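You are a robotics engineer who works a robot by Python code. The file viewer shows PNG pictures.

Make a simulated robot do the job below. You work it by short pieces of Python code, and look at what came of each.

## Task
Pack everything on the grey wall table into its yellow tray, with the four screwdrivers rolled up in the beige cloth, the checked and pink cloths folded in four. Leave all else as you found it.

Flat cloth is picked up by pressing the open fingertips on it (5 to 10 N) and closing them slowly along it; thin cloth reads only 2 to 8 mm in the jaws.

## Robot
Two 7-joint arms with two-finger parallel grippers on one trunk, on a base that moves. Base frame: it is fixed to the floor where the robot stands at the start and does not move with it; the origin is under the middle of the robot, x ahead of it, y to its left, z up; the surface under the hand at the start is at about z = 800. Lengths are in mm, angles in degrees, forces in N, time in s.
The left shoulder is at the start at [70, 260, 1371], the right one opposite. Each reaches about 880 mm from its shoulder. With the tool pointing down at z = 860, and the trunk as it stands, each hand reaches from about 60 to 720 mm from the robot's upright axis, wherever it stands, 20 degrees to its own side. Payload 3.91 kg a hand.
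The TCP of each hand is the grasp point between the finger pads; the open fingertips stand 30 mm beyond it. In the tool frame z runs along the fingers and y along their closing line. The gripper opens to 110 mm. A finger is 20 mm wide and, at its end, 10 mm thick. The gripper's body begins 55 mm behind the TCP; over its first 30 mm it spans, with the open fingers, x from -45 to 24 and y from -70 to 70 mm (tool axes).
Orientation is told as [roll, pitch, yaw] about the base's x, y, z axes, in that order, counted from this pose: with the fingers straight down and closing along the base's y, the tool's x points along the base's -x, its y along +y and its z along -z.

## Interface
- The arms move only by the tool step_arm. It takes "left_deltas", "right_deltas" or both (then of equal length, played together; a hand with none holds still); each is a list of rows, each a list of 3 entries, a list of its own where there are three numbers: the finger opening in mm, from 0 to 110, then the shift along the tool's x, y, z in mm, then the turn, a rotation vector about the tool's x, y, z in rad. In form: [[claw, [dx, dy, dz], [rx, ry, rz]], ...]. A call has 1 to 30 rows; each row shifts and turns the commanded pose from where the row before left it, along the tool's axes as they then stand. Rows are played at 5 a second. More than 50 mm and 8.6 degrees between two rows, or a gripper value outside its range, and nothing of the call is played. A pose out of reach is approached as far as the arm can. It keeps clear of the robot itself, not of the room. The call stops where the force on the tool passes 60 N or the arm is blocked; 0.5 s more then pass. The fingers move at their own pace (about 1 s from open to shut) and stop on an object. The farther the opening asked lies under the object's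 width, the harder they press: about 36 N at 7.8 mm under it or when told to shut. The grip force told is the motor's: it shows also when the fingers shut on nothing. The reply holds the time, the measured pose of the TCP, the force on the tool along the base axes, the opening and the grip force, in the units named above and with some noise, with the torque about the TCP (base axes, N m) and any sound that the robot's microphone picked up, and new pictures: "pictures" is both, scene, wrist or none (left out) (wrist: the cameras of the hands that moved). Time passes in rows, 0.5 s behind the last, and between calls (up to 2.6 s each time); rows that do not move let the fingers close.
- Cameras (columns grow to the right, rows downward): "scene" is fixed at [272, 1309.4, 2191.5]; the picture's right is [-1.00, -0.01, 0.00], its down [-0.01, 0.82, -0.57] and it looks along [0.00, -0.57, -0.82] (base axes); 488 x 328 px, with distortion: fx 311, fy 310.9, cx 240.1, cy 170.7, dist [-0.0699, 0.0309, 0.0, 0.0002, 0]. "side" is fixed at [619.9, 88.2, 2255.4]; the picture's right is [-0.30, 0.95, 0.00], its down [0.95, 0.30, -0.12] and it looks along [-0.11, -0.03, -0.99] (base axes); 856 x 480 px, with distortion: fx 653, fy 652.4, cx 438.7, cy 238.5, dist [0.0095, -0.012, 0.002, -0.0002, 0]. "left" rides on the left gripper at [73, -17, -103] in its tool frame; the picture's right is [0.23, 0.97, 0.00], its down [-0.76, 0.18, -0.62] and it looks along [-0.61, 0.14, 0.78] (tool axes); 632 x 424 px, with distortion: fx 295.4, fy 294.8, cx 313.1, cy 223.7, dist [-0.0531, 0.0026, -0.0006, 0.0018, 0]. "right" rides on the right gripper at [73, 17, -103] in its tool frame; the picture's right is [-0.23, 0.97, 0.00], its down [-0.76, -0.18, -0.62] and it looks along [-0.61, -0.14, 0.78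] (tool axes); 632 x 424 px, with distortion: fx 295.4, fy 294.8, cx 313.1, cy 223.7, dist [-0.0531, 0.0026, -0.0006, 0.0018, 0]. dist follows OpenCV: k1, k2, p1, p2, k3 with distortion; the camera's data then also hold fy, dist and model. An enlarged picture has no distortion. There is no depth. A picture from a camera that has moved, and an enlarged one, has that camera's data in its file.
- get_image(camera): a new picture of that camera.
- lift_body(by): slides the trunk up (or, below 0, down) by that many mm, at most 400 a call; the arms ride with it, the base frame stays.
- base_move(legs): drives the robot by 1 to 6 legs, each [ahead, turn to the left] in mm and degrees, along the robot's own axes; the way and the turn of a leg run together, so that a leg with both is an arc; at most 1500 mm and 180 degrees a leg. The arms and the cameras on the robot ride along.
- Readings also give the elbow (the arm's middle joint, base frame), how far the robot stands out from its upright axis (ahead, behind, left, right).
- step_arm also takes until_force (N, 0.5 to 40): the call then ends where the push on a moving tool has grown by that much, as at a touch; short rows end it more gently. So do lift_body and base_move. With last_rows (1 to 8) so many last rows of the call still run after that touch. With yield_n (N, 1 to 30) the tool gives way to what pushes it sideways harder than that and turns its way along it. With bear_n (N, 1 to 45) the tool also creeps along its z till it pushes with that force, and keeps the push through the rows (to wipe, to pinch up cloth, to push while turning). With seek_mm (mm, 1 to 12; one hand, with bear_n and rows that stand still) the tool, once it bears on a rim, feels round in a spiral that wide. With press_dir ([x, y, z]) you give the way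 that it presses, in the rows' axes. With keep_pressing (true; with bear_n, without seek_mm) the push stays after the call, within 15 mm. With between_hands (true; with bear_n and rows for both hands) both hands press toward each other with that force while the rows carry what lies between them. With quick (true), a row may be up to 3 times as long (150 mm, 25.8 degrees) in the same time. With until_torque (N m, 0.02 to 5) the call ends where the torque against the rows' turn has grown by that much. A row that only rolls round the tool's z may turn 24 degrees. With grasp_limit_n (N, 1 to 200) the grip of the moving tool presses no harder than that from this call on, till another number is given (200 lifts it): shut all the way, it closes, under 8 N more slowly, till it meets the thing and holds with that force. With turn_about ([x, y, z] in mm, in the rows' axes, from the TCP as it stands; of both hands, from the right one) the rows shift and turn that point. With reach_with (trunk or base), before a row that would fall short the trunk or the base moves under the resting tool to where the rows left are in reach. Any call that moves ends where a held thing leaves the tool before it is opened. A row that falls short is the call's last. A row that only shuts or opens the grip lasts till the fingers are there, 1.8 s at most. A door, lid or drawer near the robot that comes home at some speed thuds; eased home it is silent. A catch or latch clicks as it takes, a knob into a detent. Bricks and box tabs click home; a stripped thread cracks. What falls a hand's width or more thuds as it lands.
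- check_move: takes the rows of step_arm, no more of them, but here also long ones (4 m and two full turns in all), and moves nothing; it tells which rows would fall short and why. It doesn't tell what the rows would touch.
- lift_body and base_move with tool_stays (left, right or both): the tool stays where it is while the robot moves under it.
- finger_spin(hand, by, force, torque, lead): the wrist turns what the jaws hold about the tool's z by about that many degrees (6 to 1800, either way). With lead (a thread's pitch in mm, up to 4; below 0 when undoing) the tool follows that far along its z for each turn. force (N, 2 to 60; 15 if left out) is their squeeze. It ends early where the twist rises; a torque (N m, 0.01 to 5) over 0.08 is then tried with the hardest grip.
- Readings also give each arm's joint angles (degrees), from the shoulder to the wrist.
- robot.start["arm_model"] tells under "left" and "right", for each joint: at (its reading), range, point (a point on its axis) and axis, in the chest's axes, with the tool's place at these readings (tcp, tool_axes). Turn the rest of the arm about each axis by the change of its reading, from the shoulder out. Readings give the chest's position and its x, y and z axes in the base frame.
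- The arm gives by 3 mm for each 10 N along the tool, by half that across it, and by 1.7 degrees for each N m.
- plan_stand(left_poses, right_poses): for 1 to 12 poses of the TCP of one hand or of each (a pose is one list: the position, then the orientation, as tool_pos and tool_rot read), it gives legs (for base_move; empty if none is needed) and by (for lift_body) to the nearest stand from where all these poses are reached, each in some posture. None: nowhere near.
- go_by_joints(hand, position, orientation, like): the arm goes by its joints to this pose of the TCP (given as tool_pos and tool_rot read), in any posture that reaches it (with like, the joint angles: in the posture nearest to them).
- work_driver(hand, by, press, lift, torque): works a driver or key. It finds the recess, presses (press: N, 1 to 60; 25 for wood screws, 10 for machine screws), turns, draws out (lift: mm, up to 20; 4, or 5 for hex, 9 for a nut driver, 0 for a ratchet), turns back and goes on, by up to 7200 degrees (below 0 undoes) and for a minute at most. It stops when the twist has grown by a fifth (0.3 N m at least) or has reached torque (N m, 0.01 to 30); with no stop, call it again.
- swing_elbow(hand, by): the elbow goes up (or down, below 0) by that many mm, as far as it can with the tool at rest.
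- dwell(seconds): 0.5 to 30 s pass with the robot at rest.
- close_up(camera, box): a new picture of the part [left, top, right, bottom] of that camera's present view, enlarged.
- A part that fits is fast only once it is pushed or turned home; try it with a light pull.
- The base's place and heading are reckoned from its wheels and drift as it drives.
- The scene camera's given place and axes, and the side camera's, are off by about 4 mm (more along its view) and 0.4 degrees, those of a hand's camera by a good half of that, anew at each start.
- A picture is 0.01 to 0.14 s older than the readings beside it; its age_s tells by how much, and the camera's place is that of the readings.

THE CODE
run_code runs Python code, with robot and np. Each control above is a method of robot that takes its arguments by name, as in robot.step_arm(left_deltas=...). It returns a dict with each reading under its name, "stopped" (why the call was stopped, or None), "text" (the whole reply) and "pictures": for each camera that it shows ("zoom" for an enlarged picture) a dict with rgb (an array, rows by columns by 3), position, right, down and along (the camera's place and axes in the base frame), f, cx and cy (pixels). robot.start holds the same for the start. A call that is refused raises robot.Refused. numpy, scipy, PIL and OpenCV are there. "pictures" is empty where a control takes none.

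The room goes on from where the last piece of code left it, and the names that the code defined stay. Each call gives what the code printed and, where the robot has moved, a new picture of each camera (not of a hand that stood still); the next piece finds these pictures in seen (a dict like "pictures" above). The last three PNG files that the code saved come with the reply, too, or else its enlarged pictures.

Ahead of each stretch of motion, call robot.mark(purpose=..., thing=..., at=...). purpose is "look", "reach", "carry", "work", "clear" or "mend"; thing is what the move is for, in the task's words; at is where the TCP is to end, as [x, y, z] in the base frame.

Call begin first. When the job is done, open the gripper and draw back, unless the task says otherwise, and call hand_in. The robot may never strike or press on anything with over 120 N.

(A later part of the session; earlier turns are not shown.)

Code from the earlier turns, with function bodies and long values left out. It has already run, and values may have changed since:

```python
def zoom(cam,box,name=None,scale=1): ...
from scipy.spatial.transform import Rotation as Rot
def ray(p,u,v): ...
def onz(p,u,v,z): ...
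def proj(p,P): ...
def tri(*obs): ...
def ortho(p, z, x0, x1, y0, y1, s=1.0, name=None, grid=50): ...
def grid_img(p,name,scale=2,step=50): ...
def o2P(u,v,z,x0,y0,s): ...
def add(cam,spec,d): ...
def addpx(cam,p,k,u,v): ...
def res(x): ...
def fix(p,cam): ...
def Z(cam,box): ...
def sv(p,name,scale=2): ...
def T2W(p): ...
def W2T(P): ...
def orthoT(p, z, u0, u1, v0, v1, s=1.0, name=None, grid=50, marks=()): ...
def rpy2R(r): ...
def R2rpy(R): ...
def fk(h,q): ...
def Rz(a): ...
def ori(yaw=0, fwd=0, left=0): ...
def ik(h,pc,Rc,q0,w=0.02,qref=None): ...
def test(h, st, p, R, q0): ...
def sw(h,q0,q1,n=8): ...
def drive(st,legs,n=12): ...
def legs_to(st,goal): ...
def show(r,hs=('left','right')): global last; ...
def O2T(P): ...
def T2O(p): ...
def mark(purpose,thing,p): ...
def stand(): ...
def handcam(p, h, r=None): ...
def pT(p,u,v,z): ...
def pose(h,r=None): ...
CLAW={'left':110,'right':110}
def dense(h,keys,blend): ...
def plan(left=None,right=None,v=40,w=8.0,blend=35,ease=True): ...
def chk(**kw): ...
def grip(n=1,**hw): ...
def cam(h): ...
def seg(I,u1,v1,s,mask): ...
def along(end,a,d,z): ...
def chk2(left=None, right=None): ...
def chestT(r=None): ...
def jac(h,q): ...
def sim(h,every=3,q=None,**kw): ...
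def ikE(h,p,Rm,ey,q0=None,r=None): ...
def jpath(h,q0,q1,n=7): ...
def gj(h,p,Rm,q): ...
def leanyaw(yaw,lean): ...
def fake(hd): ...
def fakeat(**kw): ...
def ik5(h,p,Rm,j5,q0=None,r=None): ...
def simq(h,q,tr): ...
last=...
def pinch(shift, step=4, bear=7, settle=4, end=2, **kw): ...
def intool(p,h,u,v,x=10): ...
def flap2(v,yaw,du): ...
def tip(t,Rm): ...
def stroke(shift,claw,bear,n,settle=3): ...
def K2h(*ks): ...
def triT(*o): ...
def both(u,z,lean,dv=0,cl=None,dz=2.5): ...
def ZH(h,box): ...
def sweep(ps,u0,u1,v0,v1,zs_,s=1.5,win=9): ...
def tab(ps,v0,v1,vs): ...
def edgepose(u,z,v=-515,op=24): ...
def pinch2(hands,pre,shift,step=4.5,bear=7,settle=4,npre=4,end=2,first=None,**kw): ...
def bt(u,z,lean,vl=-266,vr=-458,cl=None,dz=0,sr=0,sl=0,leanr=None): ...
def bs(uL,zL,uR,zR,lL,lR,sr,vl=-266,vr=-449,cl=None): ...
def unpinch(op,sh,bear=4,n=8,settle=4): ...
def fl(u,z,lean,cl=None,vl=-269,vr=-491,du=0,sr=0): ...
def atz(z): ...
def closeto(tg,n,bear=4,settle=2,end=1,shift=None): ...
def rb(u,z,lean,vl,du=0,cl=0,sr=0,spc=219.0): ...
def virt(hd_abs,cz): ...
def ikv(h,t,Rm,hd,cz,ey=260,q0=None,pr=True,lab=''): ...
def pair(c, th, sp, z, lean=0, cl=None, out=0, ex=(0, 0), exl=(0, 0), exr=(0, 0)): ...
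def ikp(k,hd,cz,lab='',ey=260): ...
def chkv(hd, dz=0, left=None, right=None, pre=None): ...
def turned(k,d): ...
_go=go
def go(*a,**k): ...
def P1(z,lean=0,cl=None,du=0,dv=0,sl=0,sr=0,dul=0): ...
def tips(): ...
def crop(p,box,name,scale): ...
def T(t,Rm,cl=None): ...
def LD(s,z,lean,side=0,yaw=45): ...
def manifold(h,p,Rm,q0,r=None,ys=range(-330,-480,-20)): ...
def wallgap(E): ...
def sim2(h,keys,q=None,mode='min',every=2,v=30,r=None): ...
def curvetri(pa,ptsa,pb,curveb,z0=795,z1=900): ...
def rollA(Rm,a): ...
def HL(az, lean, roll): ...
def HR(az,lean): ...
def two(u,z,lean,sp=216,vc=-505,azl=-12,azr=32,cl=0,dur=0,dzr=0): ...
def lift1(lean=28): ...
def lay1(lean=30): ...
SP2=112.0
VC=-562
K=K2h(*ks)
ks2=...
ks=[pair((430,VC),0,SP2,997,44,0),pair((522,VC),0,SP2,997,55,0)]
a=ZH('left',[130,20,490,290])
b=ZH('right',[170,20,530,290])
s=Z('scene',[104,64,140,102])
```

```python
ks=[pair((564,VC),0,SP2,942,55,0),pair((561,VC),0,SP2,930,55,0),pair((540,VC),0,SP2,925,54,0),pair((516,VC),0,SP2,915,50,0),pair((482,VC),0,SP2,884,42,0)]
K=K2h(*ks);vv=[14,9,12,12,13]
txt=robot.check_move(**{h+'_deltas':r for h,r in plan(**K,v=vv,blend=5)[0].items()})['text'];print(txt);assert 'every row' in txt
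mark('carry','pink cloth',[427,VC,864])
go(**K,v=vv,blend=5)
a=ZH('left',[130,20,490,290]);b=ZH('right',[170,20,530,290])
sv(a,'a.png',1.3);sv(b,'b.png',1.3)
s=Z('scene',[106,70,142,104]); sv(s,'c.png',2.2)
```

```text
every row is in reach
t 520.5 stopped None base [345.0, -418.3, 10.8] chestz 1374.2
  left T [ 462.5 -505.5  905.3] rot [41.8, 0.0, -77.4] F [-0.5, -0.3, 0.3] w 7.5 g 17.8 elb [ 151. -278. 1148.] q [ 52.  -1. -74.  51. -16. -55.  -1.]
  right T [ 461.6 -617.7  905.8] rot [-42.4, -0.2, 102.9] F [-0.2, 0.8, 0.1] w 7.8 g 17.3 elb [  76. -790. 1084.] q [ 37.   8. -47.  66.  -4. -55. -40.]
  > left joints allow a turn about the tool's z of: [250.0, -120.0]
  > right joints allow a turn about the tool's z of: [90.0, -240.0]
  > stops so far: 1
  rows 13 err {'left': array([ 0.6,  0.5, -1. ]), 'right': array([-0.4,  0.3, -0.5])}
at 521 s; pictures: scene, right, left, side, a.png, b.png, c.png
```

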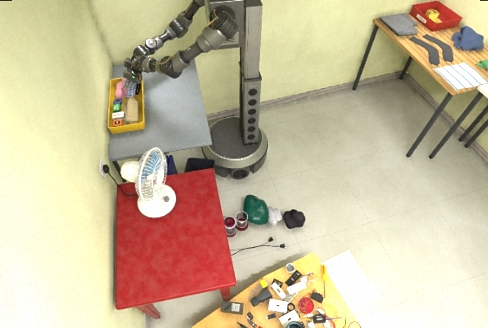

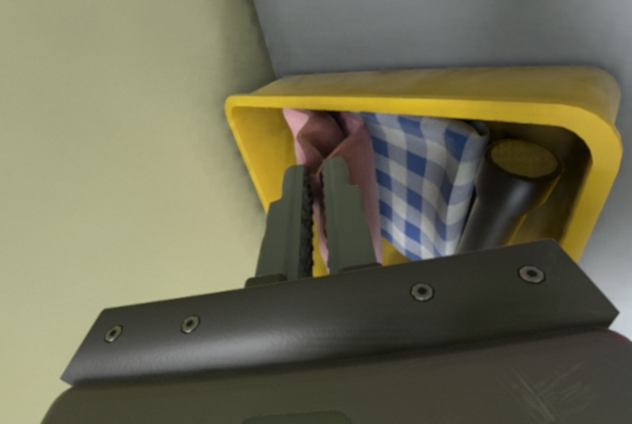

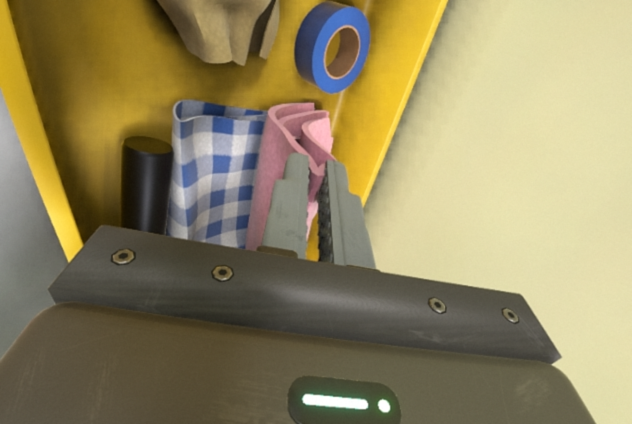

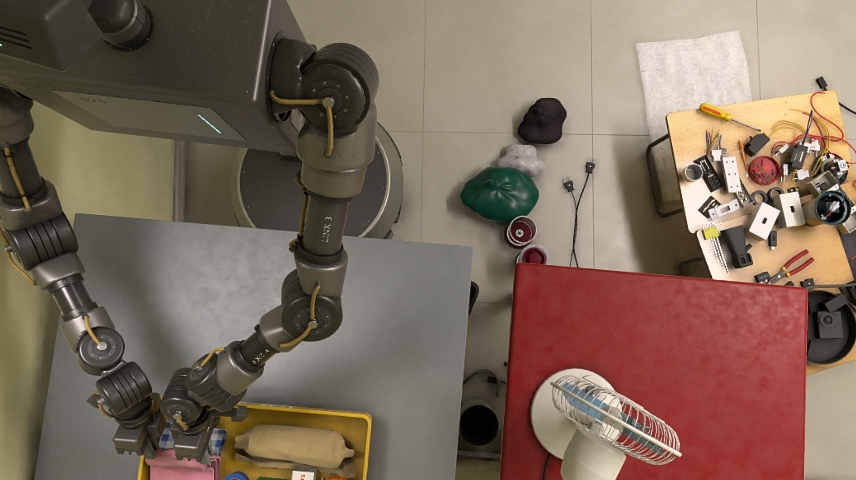

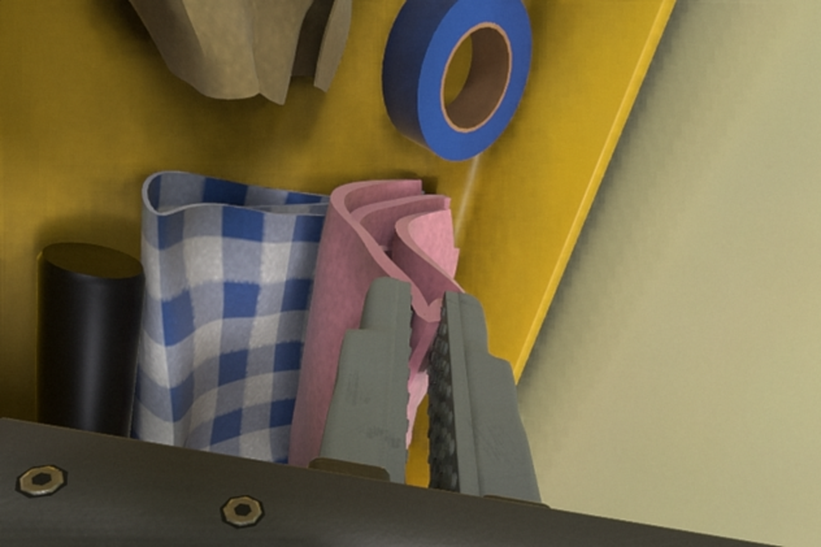

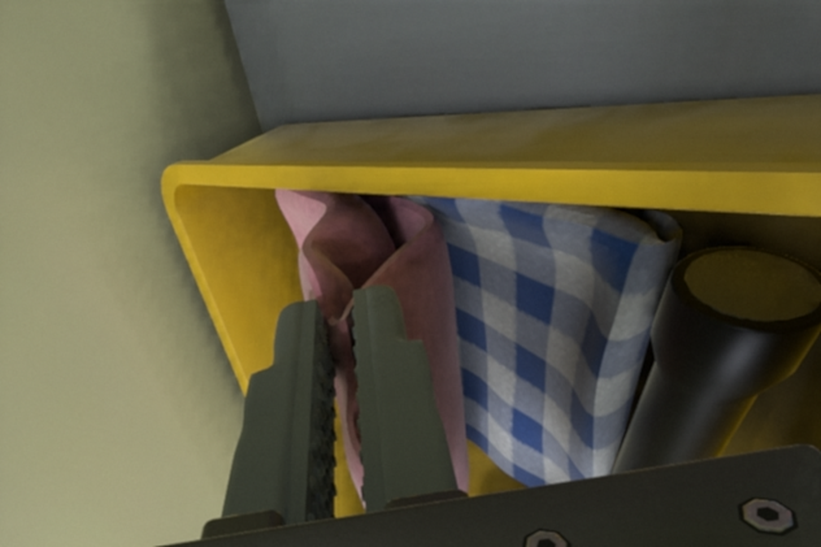

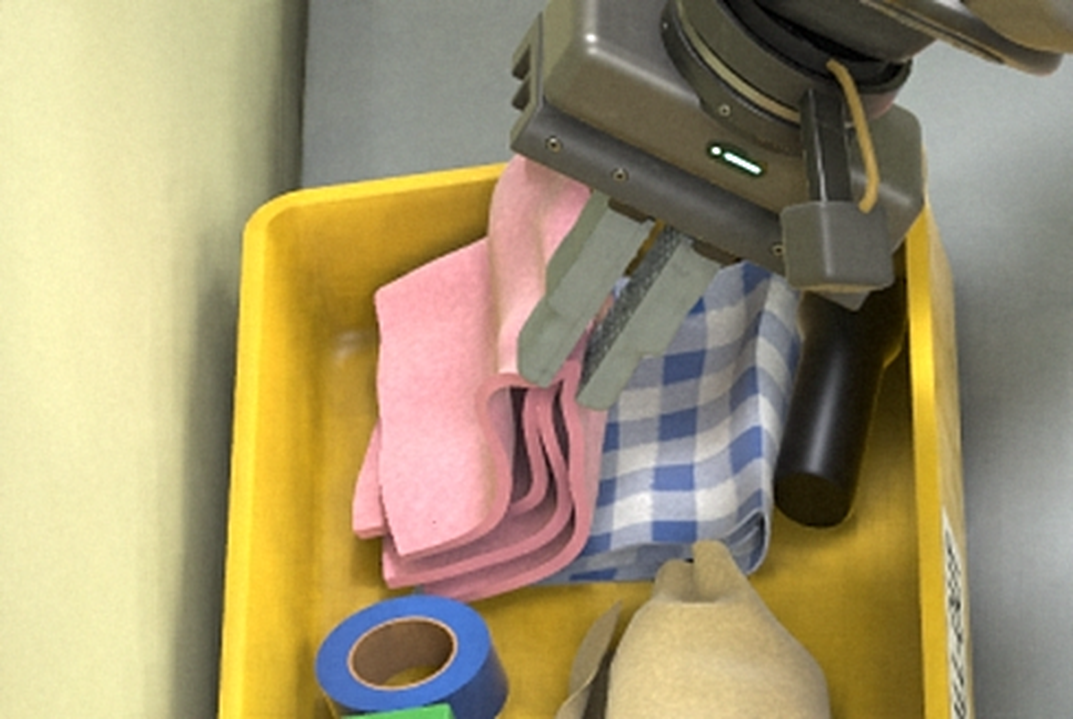

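```python
ks=[pair((458,VC),0,SP2,860,36,0),pair((438,VC),0,SP2,840,31,0)]
K=K2h(*ks);vv=[6,5]
txt=robot.check_move(**{h+'_deltas':r for h,r in plan(**K,v=vv,blend=5)[0].items()})['text'];print(txt);assert 'every row' in txt
go(**K,v=vv,blend=5,until_force=4)
a=ZH('left',[170,60,490,290]);b=ZH('right',[170,60,530,290])
sv(a,'a.png',1.3);sv(b,'b.png',1.3)
s=Z('scene',[108,72,144,104]); sv(s,'c.png',2.2)
```

```text
every row is in reach
t 523.8 stopped None base [345.0, -418.3, 10.8] chestz 1374.3
  left T [ 422.  -506.1  865.6] rot [31.3, -0.1, -77.5] F [0.1, -0.1, 0.4] w 7.5 g 17.7 elb [ 137. -286. 1131.] q [ 48.  -3. -66.  49. -26. -56.  -1.]
  right T [ 423.1 -617.9  866.3] rot [-30.7, -0.1, 102.6] F [0.0, 0.7, 0.0] w 7.8 g 17.4 elb [  63. -776. 1072.] q [ 34.   6. -39.  64. -15. -62. -39.]
  > left joints allow a turn about the tool's z of: [170.0, -110.0]
  > right joints allow a turn about the tool's z of: [90.0, -240.0]
  > stops so far: 1
  rows 12 err {'left': array([-0.6, -0.1, -0.1]), 'right': array([0.5, 0.1, 0.6])}
at 524 s; pictures: scene, right, left, side, a.png, b.png, c.png
```

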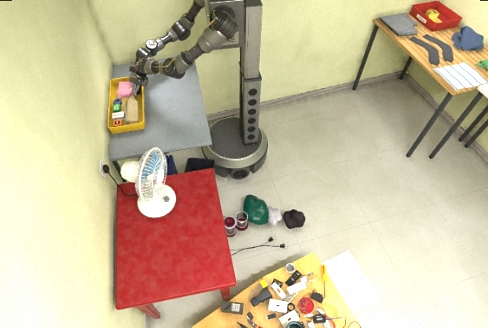

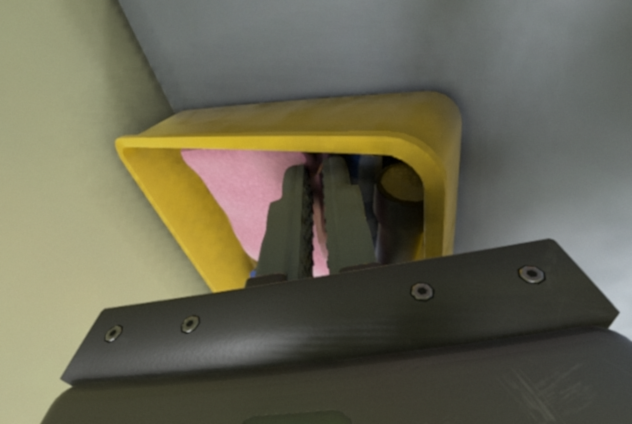

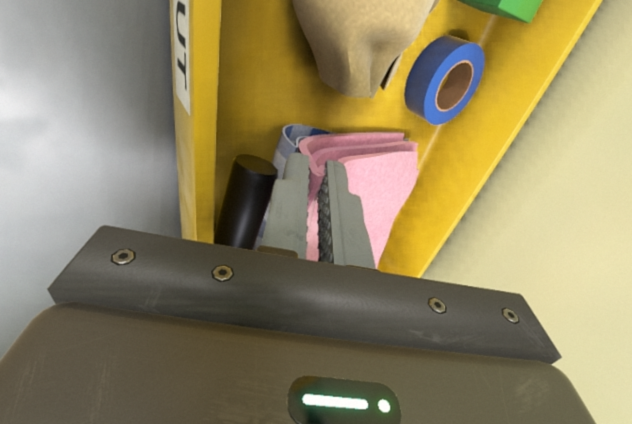

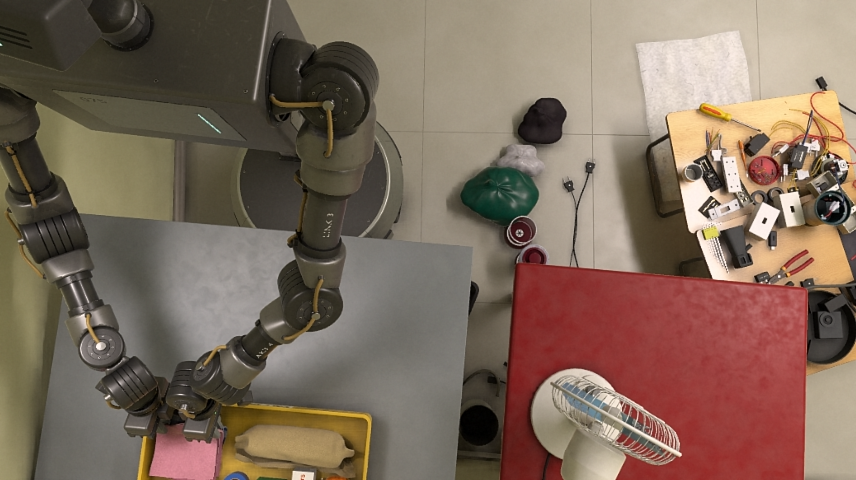

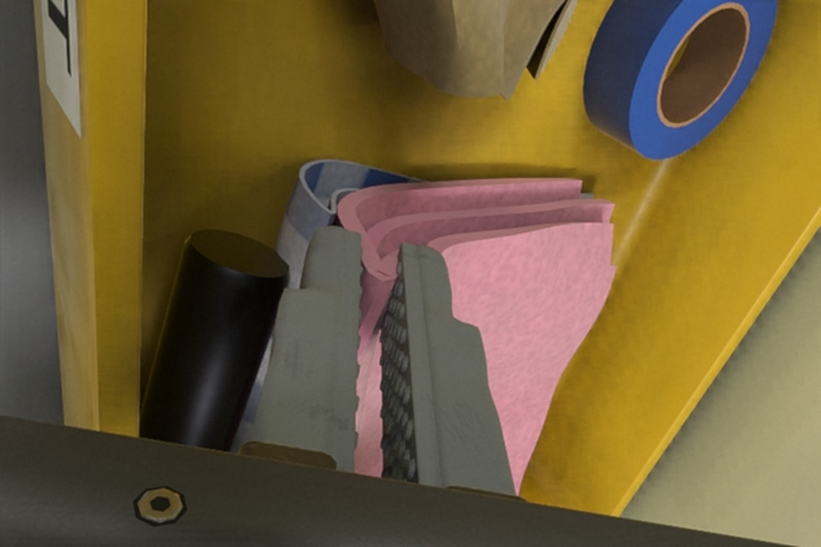

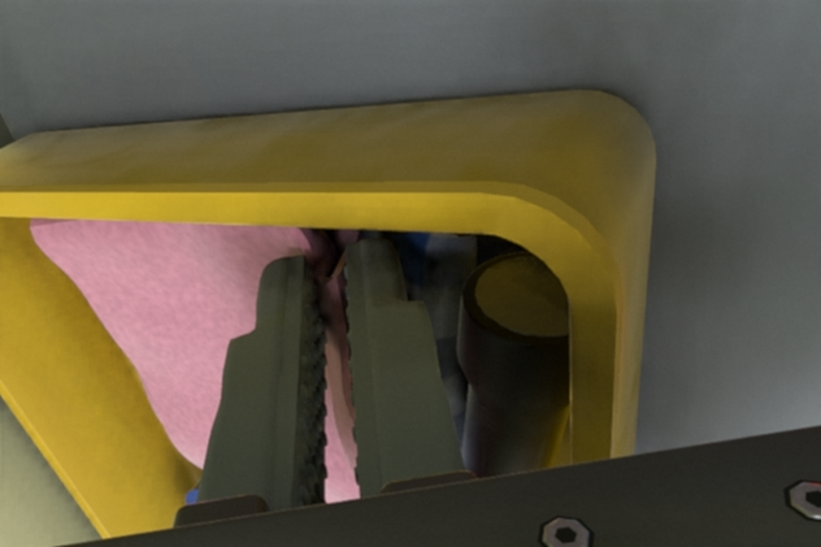

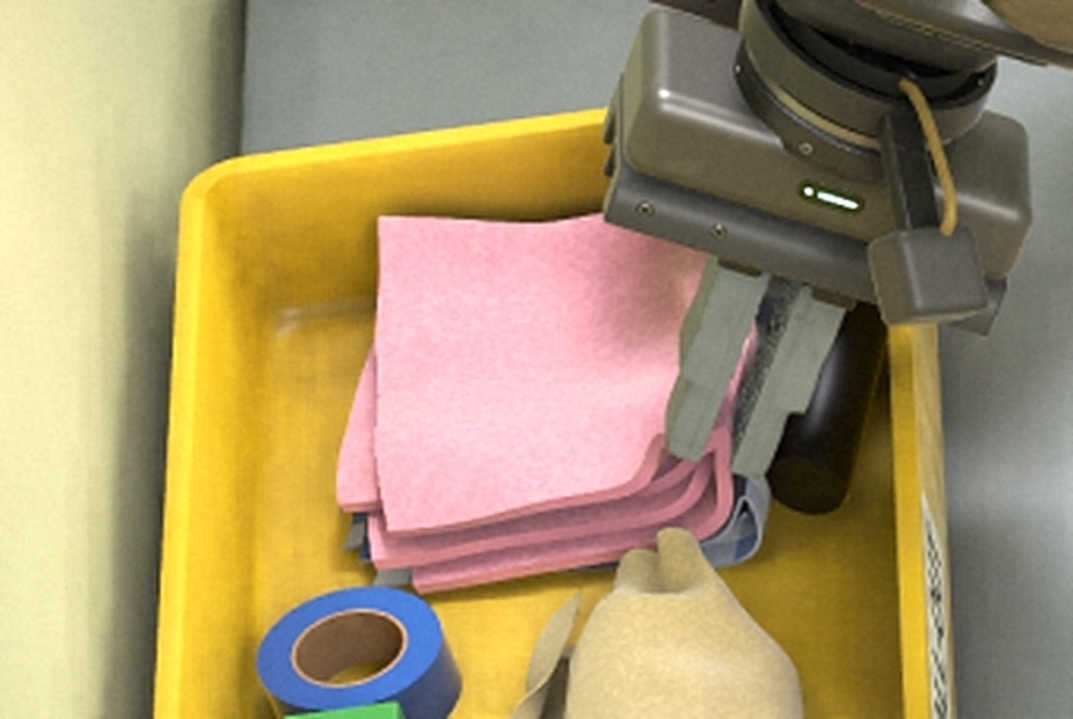

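```python
ks=[pair((431,VC),0,SP2,843,32,0),pair((431,VC),0,SP2,846,32,11),pair((431,VC),0,SP2,849,32,20),pair((418,VC),0,SP2+2,866,32,22),pair((398,VC),0,SP2+8,900,32,26)]
K=K2h(*ks);vv=[4,2,2,9,16]
txt=robot.check_move(**{h+'_deltas':r for h,r in plan(**K,v=vv,blend=2)[0].items()})['text'];print(txt);assert 'every row' in txt
mark('clear','pink cloth',[382,VC,925])
go(**K,v=vv,blend=2)
a=ZH('left',[200,40,500,260]);b=ZH('right',[150,40,490,270])
sv(a,'a.png',1.4);sv(b,'b.png',1.4)
s=Z('scene',[108,72,144,104]); sv(s,'c.png',2.2)
```

```text
every row is in reach
t 526.4 stopped None base [345.0, -418.3, 10.8] chestz 1373.6
  left T [ 382.6 -501.9  926.2] rot [32.0, 0.1, -77.2] F [-0.5, 0.4, 0.4] w 25.2 g 0.1 elb [ 124. -251. 1111.] q [ 44.   2. -57.  72. -39. -73.   6.]
  right T [ 381.8 -622.2  924.9] rot [-32.1, 0.0, 102.6] F [0.1, 0.1, -0.3] w 25.8 g 0.1 elb [  28. -795. 1050.] q [ 27.   8. -34.  86. -20. -76. -38.]
  > left joints allow a turn about the tool's z of: [270.0, -170.0]
  > right joints allow a turn about the tool's z of: [120.0, -250.0]
  > stops so far: 1
  rows 11 err {'left': array([0.5, 0.1, 0.8]), 'right': array([-0.3, -0.2, -0.5])}
at 526 s; pictures: scene, right, left, side, a.png, b.png, c.png
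```

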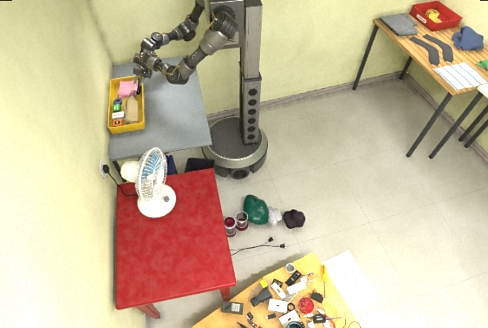

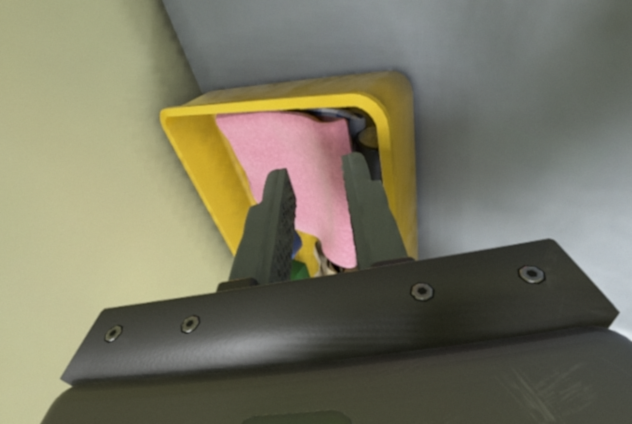

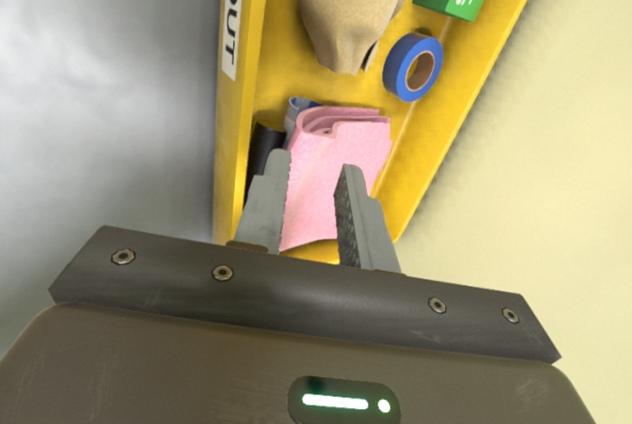

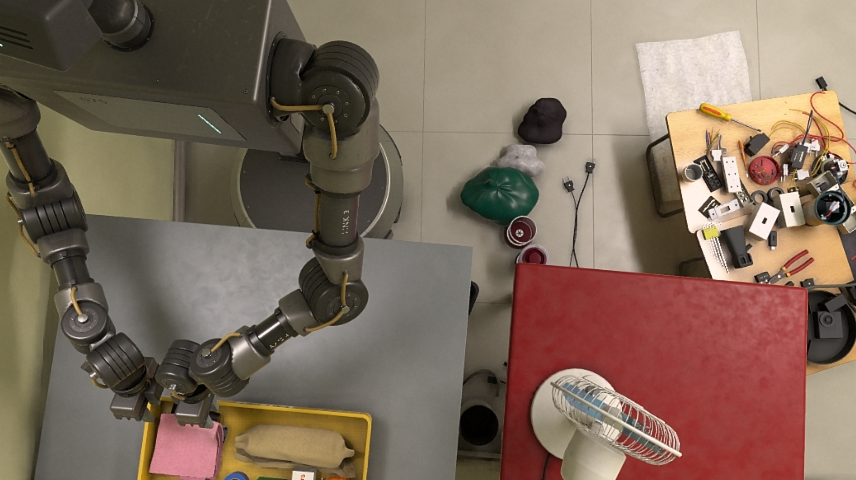

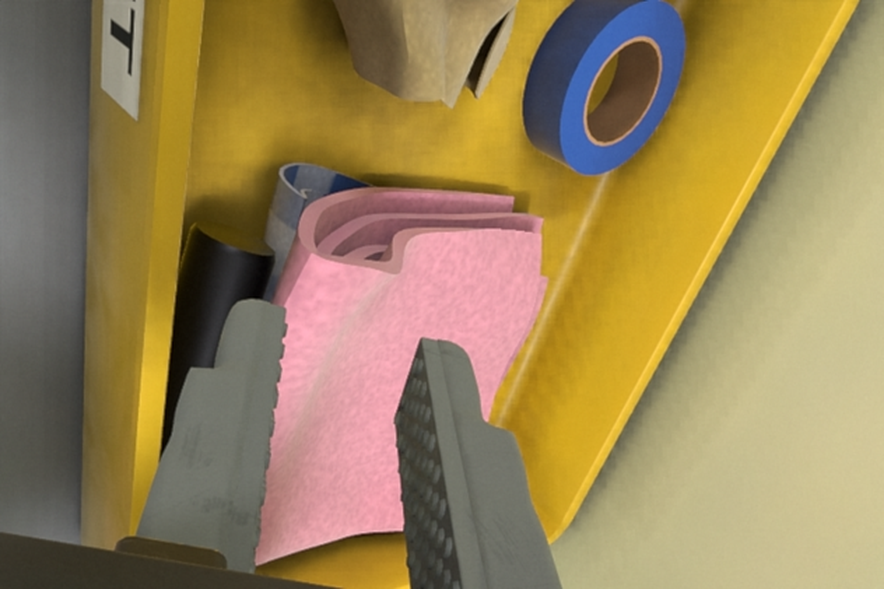

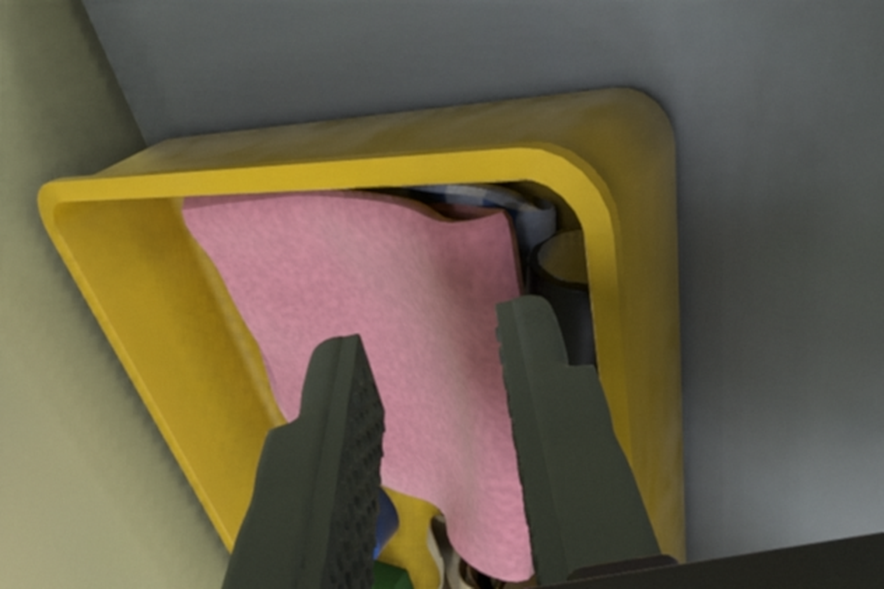

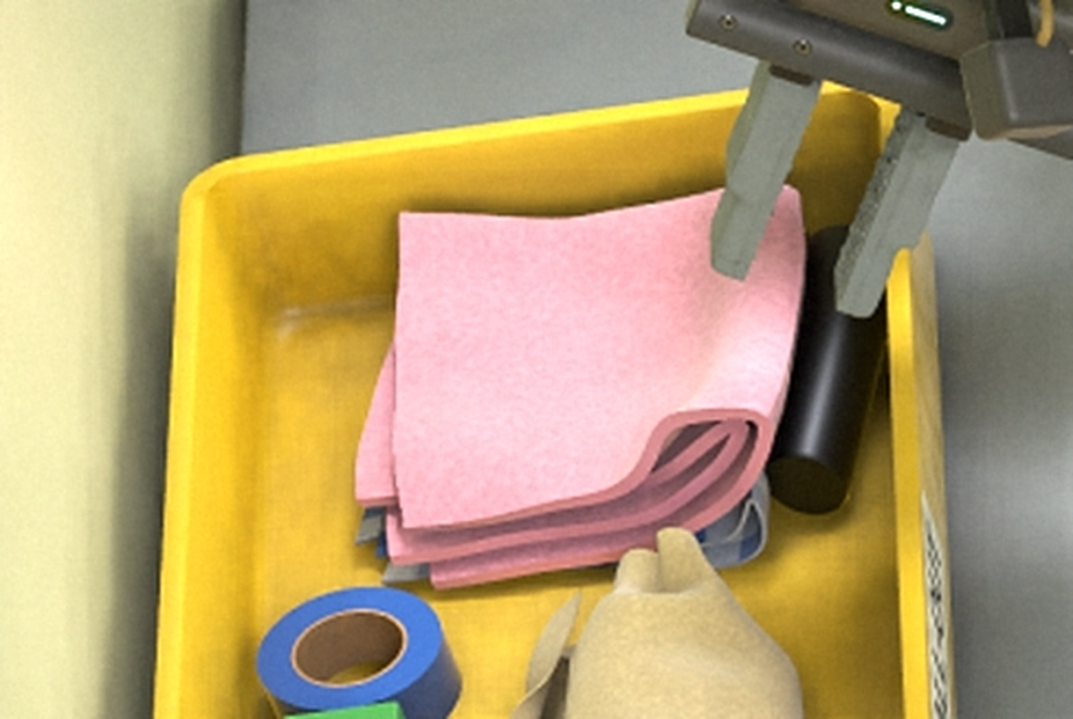

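```python
print(pose('left')); print(pose('right')); print(CLAW)
Z('scene',[100,66,160,135]); Z('side',[130,380,390,480])
```

```text
(array([ 382.57173112, -501.86220908,  926.2       ]), array([[-2.06552133e-03,  8.48048197e-01,  5.29915077e-01],
       [ 9.99996344e-01,  8.26782949e-04,  2.57468045e-03],
       [ 1.74532837e-03,  5.29918457e-01, -8.48046805e-01]]))
(array([ 381.82759831, -622.23536334,  924.9       ]), array([[-1.42513208e-03, -8.47121061e-01,  5.31398040e-01],
       [-9.99998984e-01,  1.20726062e-03, -7.57313161e-04],
       [ 0.00000000e+00, -5.31398580e-01, -8.47121921e-01]]))
{'left': 26.0, 'right': 26.0}
at 526 s; pictures: 887_zoom.png, 888_zoom.png
```

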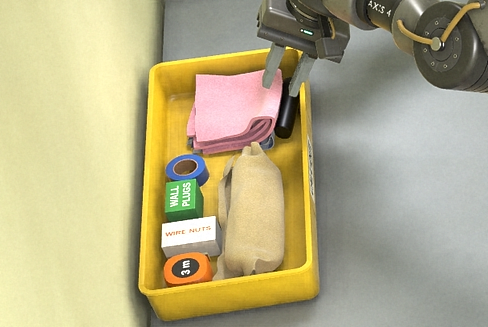

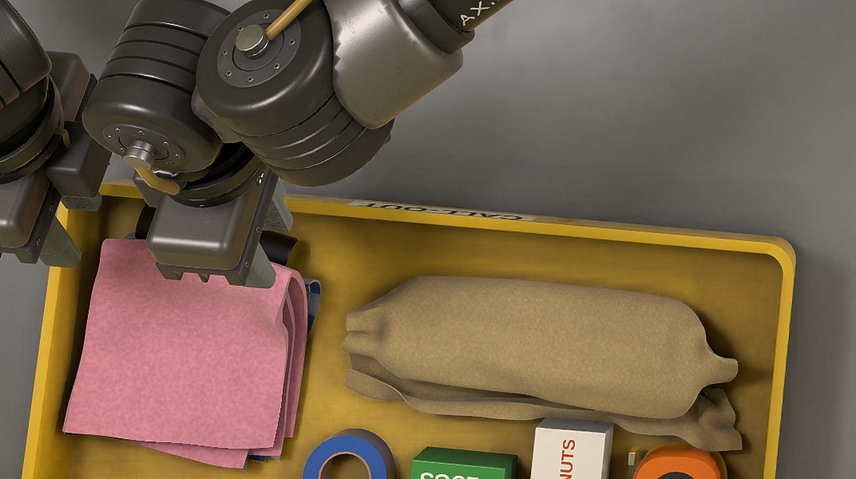

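```python
pl=cam('left'); pr=cam('right')
sv(pl,'a.png',2); sv(pr,'b.png',2)
ps=Z('scene',[118,76,146,96])
sv(ps,'c.png',2)
print(last['left_joint angles'],last['right_joint angles'])
print(O2T(last['left_elbow']),O2T(last['right_elbow']))
```

```text
[43.7, 2.2, -57.3, 71.6, -39.3, -73.4, 6.1] [27.2, 8.3, -33.8, 85.7, -19.8, -75.7, -37.7]
[ 123.66021412 -251.31012595 1111.        ] [  28.06280079 -794.5762988  1050.        ]
at 526 s; pictures: a.png, b.png, c.png
```

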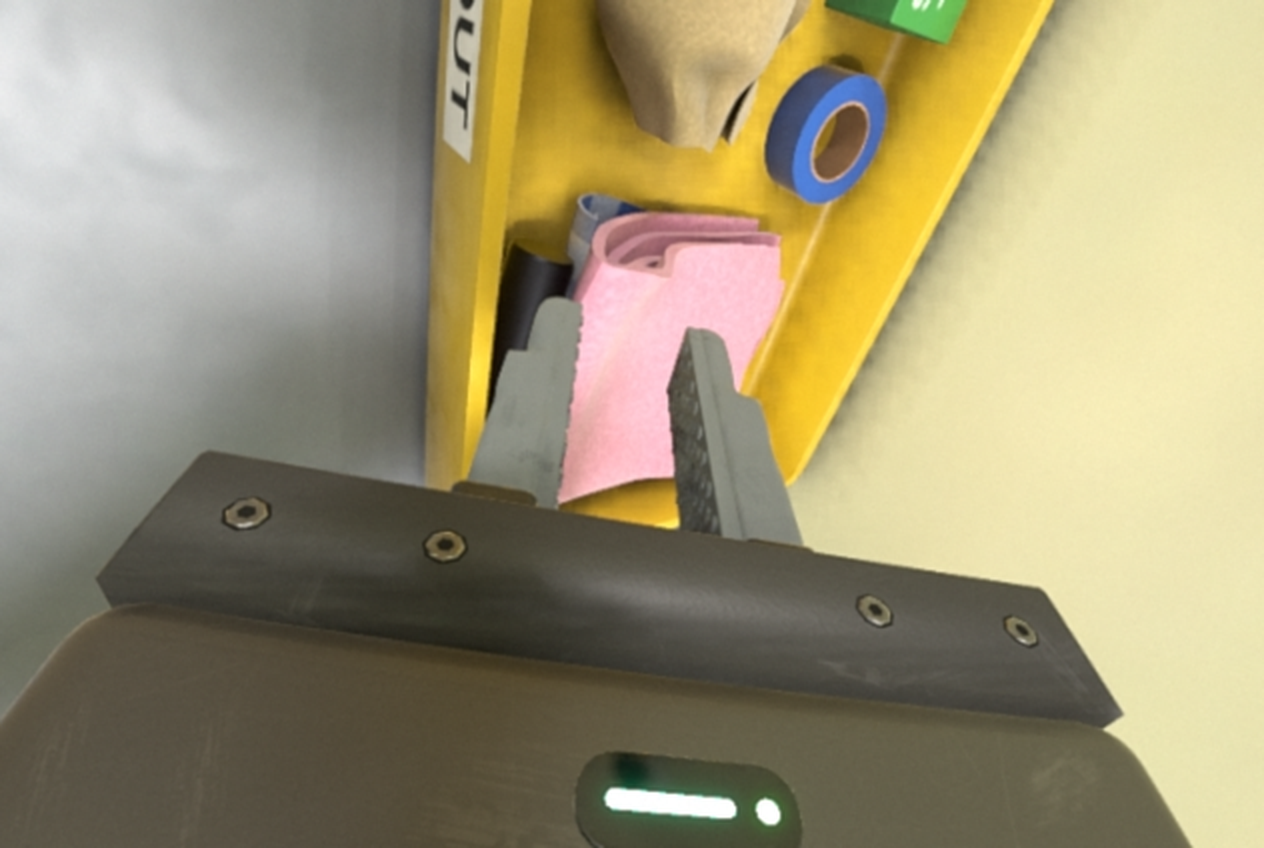

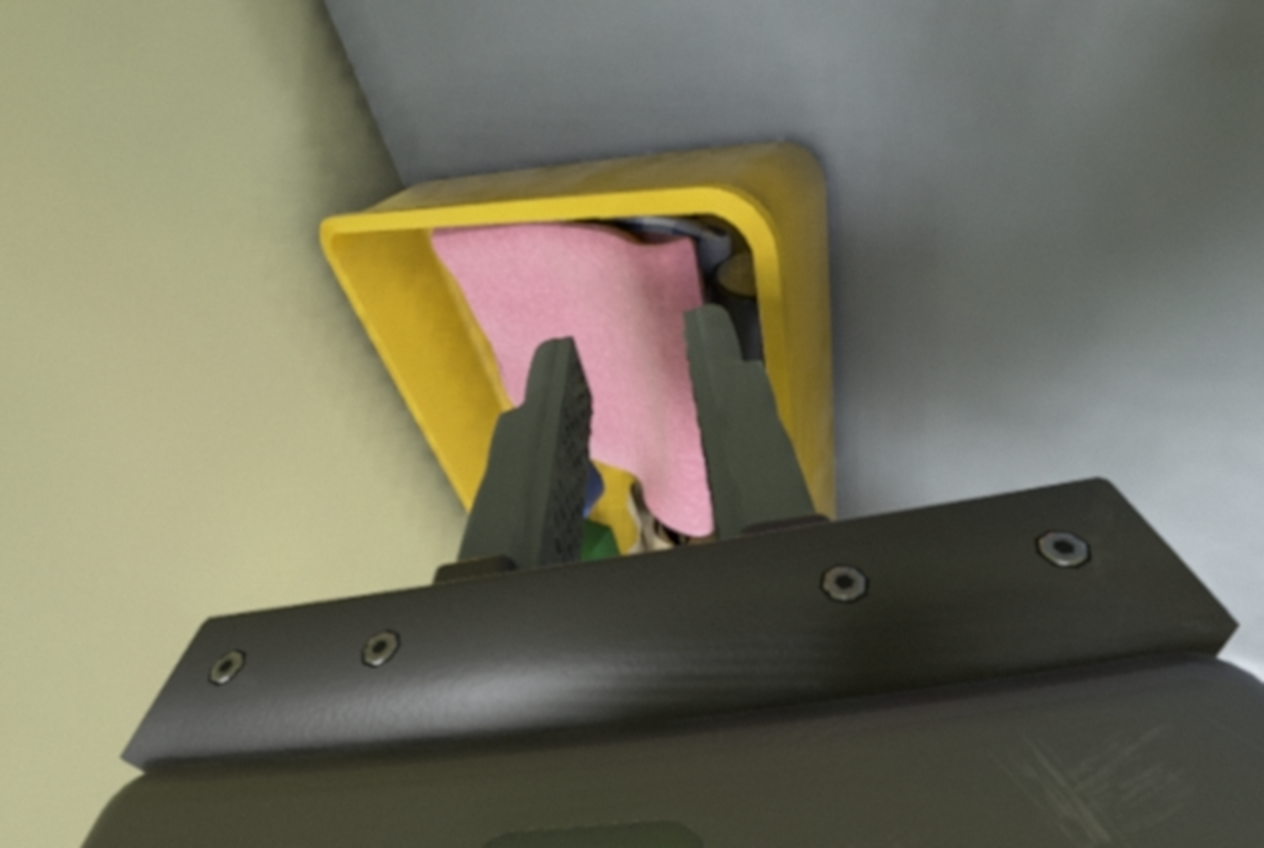

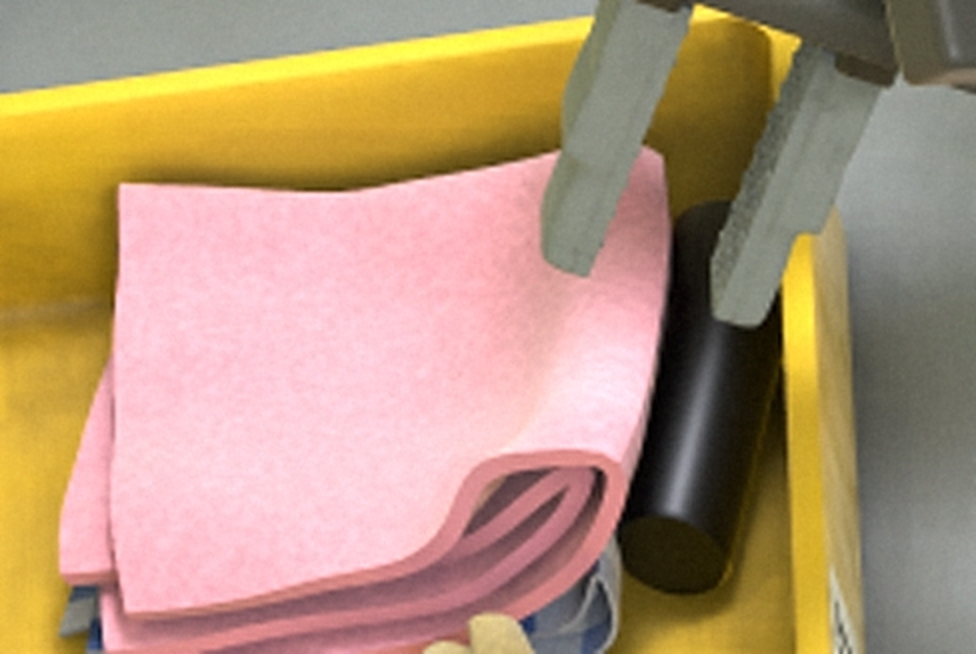

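```python
print(triT((ps,478/2,465/2),(pl,668/2,275/2)))
print(triT((ps,612/2,457/2),(pl,597/2,262/2)))
print(triT((ps,127/2,612/2),(pl,780/2,248/2)))
pz=ZH('left',[275,85,405,165]); sv(pz,'a.png',1.5)
pz2=Z('side',[140,425,240,480]); sv(pz2,'b.png',1)
ps2=Z('scene',[120,84,146,104]); sv(ps2,'c.png',2)
```

```text
(array([ 448.7, -505.5,  851.9]), [0.2, 0.2])
(array([ 419.1, -501.1,  851.7]), [0.7, 0.7])
(array([ 532.5, -506. ,  825.8]), [0.5, 0.5])
at 526 s; pictures: a.png, b.png, c.png
```

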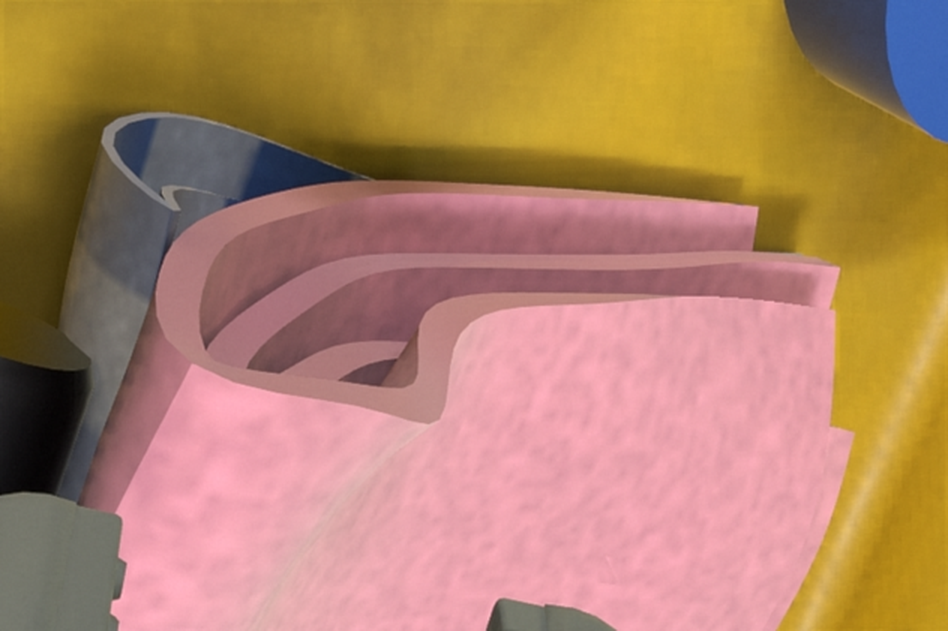

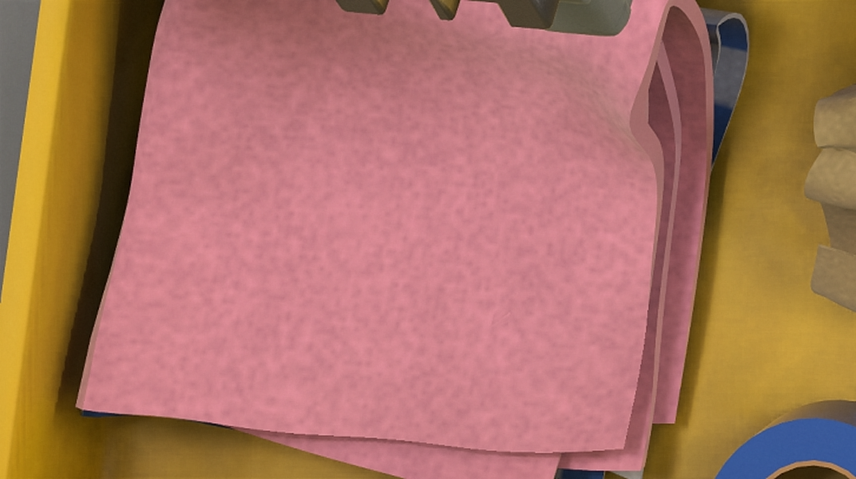

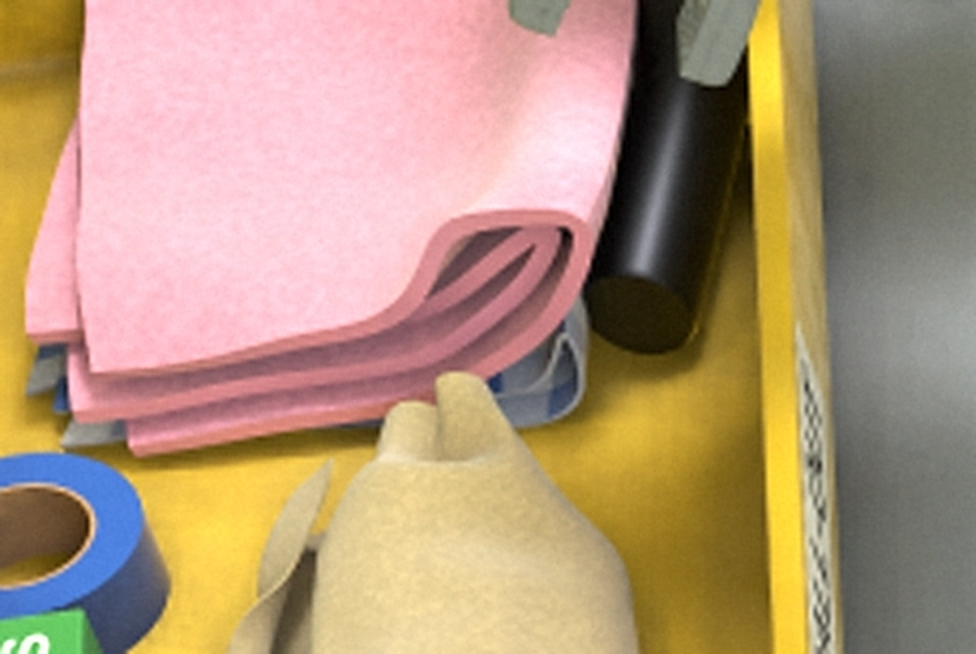

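```python
print(triT((ps,650/2,150/2),(pr,690/2,238/2)))
print(triT((ps,120/2,184/2),(pr,433/2,232/2)))
RL=pose('left')[1]; RR=pose('right')[1]
def lean(Rm,d): return Rot.from_rotvec(np.radians([0,-d,0])).as_matrix()@Rm
print(lean(RL,-14).round(2))
L1=lean(RL,-14); R1=lean(RR,-14)
kl=[T([436,-512,875],L1,8),T([440,-512,828],L1,8)]
kr=[T([434,-626,875],R1,8),T([438,-626,828],R1,8)]
chk(left=kl,right=kr,v=30)
sim2('right',kr,every=1)
sim2('left',kl,every=1)
import inspect
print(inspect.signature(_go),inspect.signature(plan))
```

```text
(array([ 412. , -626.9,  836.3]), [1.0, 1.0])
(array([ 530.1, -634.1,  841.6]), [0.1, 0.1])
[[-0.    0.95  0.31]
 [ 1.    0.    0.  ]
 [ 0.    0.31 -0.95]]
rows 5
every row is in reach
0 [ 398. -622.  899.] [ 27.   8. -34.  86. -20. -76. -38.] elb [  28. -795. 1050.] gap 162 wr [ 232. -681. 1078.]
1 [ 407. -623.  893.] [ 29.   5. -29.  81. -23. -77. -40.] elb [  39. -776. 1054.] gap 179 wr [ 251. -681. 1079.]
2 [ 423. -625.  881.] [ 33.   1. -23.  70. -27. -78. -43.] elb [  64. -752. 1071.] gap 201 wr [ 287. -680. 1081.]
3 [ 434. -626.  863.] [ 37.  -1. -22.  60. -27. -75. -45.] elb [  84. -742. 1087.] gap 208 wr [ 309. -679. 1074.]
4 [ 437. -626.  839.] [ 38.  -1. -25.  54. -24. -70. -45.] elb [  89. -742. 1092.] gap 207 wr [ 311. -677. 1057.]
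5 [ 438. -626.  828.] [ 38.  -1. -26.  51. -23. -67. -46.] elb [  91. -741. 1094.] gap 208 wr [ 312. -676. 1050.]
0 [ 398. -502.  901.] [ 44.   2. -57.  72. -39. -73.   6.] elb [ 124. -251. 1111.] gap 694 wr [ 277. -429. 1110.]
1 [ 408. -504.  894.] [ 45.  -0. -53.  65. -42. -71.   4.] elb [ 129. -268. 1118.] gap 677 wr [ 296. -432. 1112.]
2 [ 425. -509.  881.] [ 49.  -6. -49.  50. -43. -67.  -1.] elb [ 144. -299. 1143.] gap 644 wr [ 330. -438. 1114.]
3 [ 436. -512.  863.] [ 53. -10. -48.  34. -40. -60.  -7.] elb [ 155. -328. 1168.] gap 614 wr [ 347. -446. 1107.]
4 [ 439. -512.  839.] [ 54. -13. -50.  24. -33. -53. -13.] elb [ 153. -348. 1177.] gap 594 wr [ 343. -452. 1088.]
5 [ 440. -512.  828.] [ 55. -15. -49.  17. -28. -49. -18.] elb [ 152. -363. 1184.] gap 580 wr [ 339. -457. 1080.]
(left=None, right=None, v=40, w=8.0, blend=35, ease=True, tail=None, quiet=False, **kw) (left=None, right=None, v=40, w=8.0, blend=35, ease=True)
at 526 s; pictures: scene, side
```

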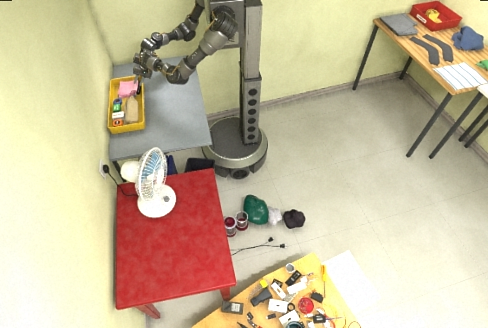

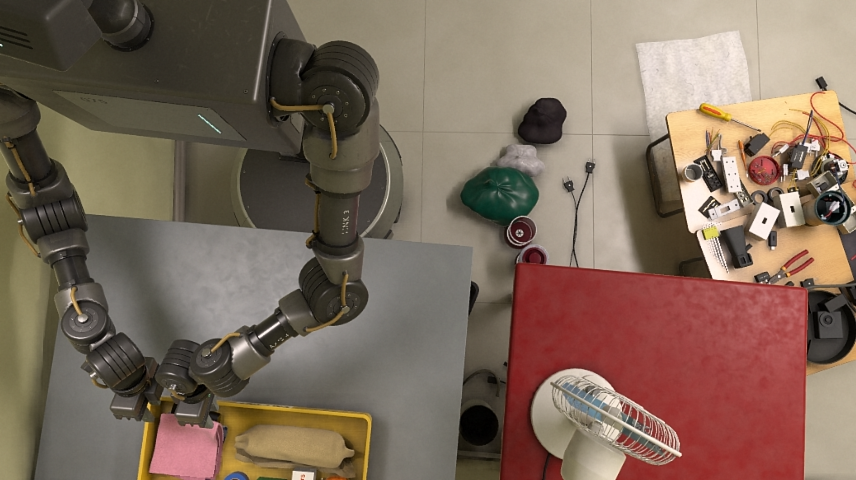

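```python
L1=lean(RL,-8)
kl=[T([428,-514,884],L1,6),T([440,-518,858],L1,6)]
for uu,vv,zz in((270,-620,915),(250,-600,915)):
    kr=[T([uu,vv,zz],RR,70)]
    print(uu,vv,zz); sim2('right',kr,every=2)
kr=[T([270,-625,915],RR,70)]
chk(left=kl+[T([442,-518,815],L1,6)],right=kr,v=30)
sim2('left',kl+[T([442,-518,815],L1,6)],every=1)
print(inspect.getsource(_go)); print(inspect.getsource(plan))
```

```text
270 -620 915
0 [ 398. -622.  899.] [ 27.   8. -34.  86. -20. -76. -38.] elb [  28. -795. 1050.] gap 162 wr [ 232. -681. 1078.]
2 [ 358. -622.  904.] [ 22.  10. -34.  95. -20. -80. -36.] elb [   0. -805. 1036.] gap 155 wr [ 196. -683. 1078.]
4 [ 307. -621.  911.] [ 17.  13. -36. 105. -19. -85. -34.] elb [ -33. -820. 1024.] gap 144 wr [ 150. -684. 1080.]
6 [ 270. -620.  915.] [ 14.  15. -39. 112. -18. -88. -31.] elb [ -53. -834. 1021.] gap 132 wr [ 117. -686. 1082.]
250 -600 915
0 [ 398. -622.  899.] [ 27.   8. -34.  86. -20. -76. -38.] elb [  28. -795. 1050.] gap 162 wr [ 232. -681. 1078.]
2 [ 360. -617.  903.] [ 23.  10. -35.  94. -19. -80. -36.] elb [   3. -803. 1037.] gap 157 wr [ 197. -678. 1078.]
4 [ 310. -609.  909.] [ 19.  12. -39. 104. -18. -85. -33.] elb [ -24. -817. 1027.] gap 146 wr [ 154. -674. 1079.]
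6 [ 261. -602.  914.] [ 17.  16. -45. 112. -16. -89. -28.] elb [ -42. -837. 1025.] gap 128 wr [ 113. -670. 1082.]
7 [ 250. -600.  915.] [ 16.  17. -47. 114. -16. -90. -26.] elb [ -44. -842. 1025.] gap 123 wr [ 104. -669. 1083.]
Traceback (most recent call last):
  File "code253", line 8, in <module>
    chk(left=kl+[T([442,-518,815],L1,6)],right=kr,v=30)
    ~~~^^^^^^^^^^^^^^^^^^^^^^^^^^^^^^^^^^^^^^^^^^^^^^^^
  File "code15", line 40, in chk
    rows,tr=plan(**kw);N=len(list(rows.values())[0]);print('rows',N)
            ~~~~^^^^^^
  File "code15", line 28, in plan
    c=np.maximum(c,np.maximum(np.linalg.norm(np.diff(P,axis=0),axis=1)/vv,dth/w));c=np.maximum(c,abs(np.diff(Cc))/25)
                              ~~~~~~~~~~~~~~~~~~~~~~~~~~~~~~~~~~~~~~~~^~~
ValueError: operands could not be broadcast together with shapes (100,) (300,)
at 526 s; pictures: none, as the robot has not moved
```

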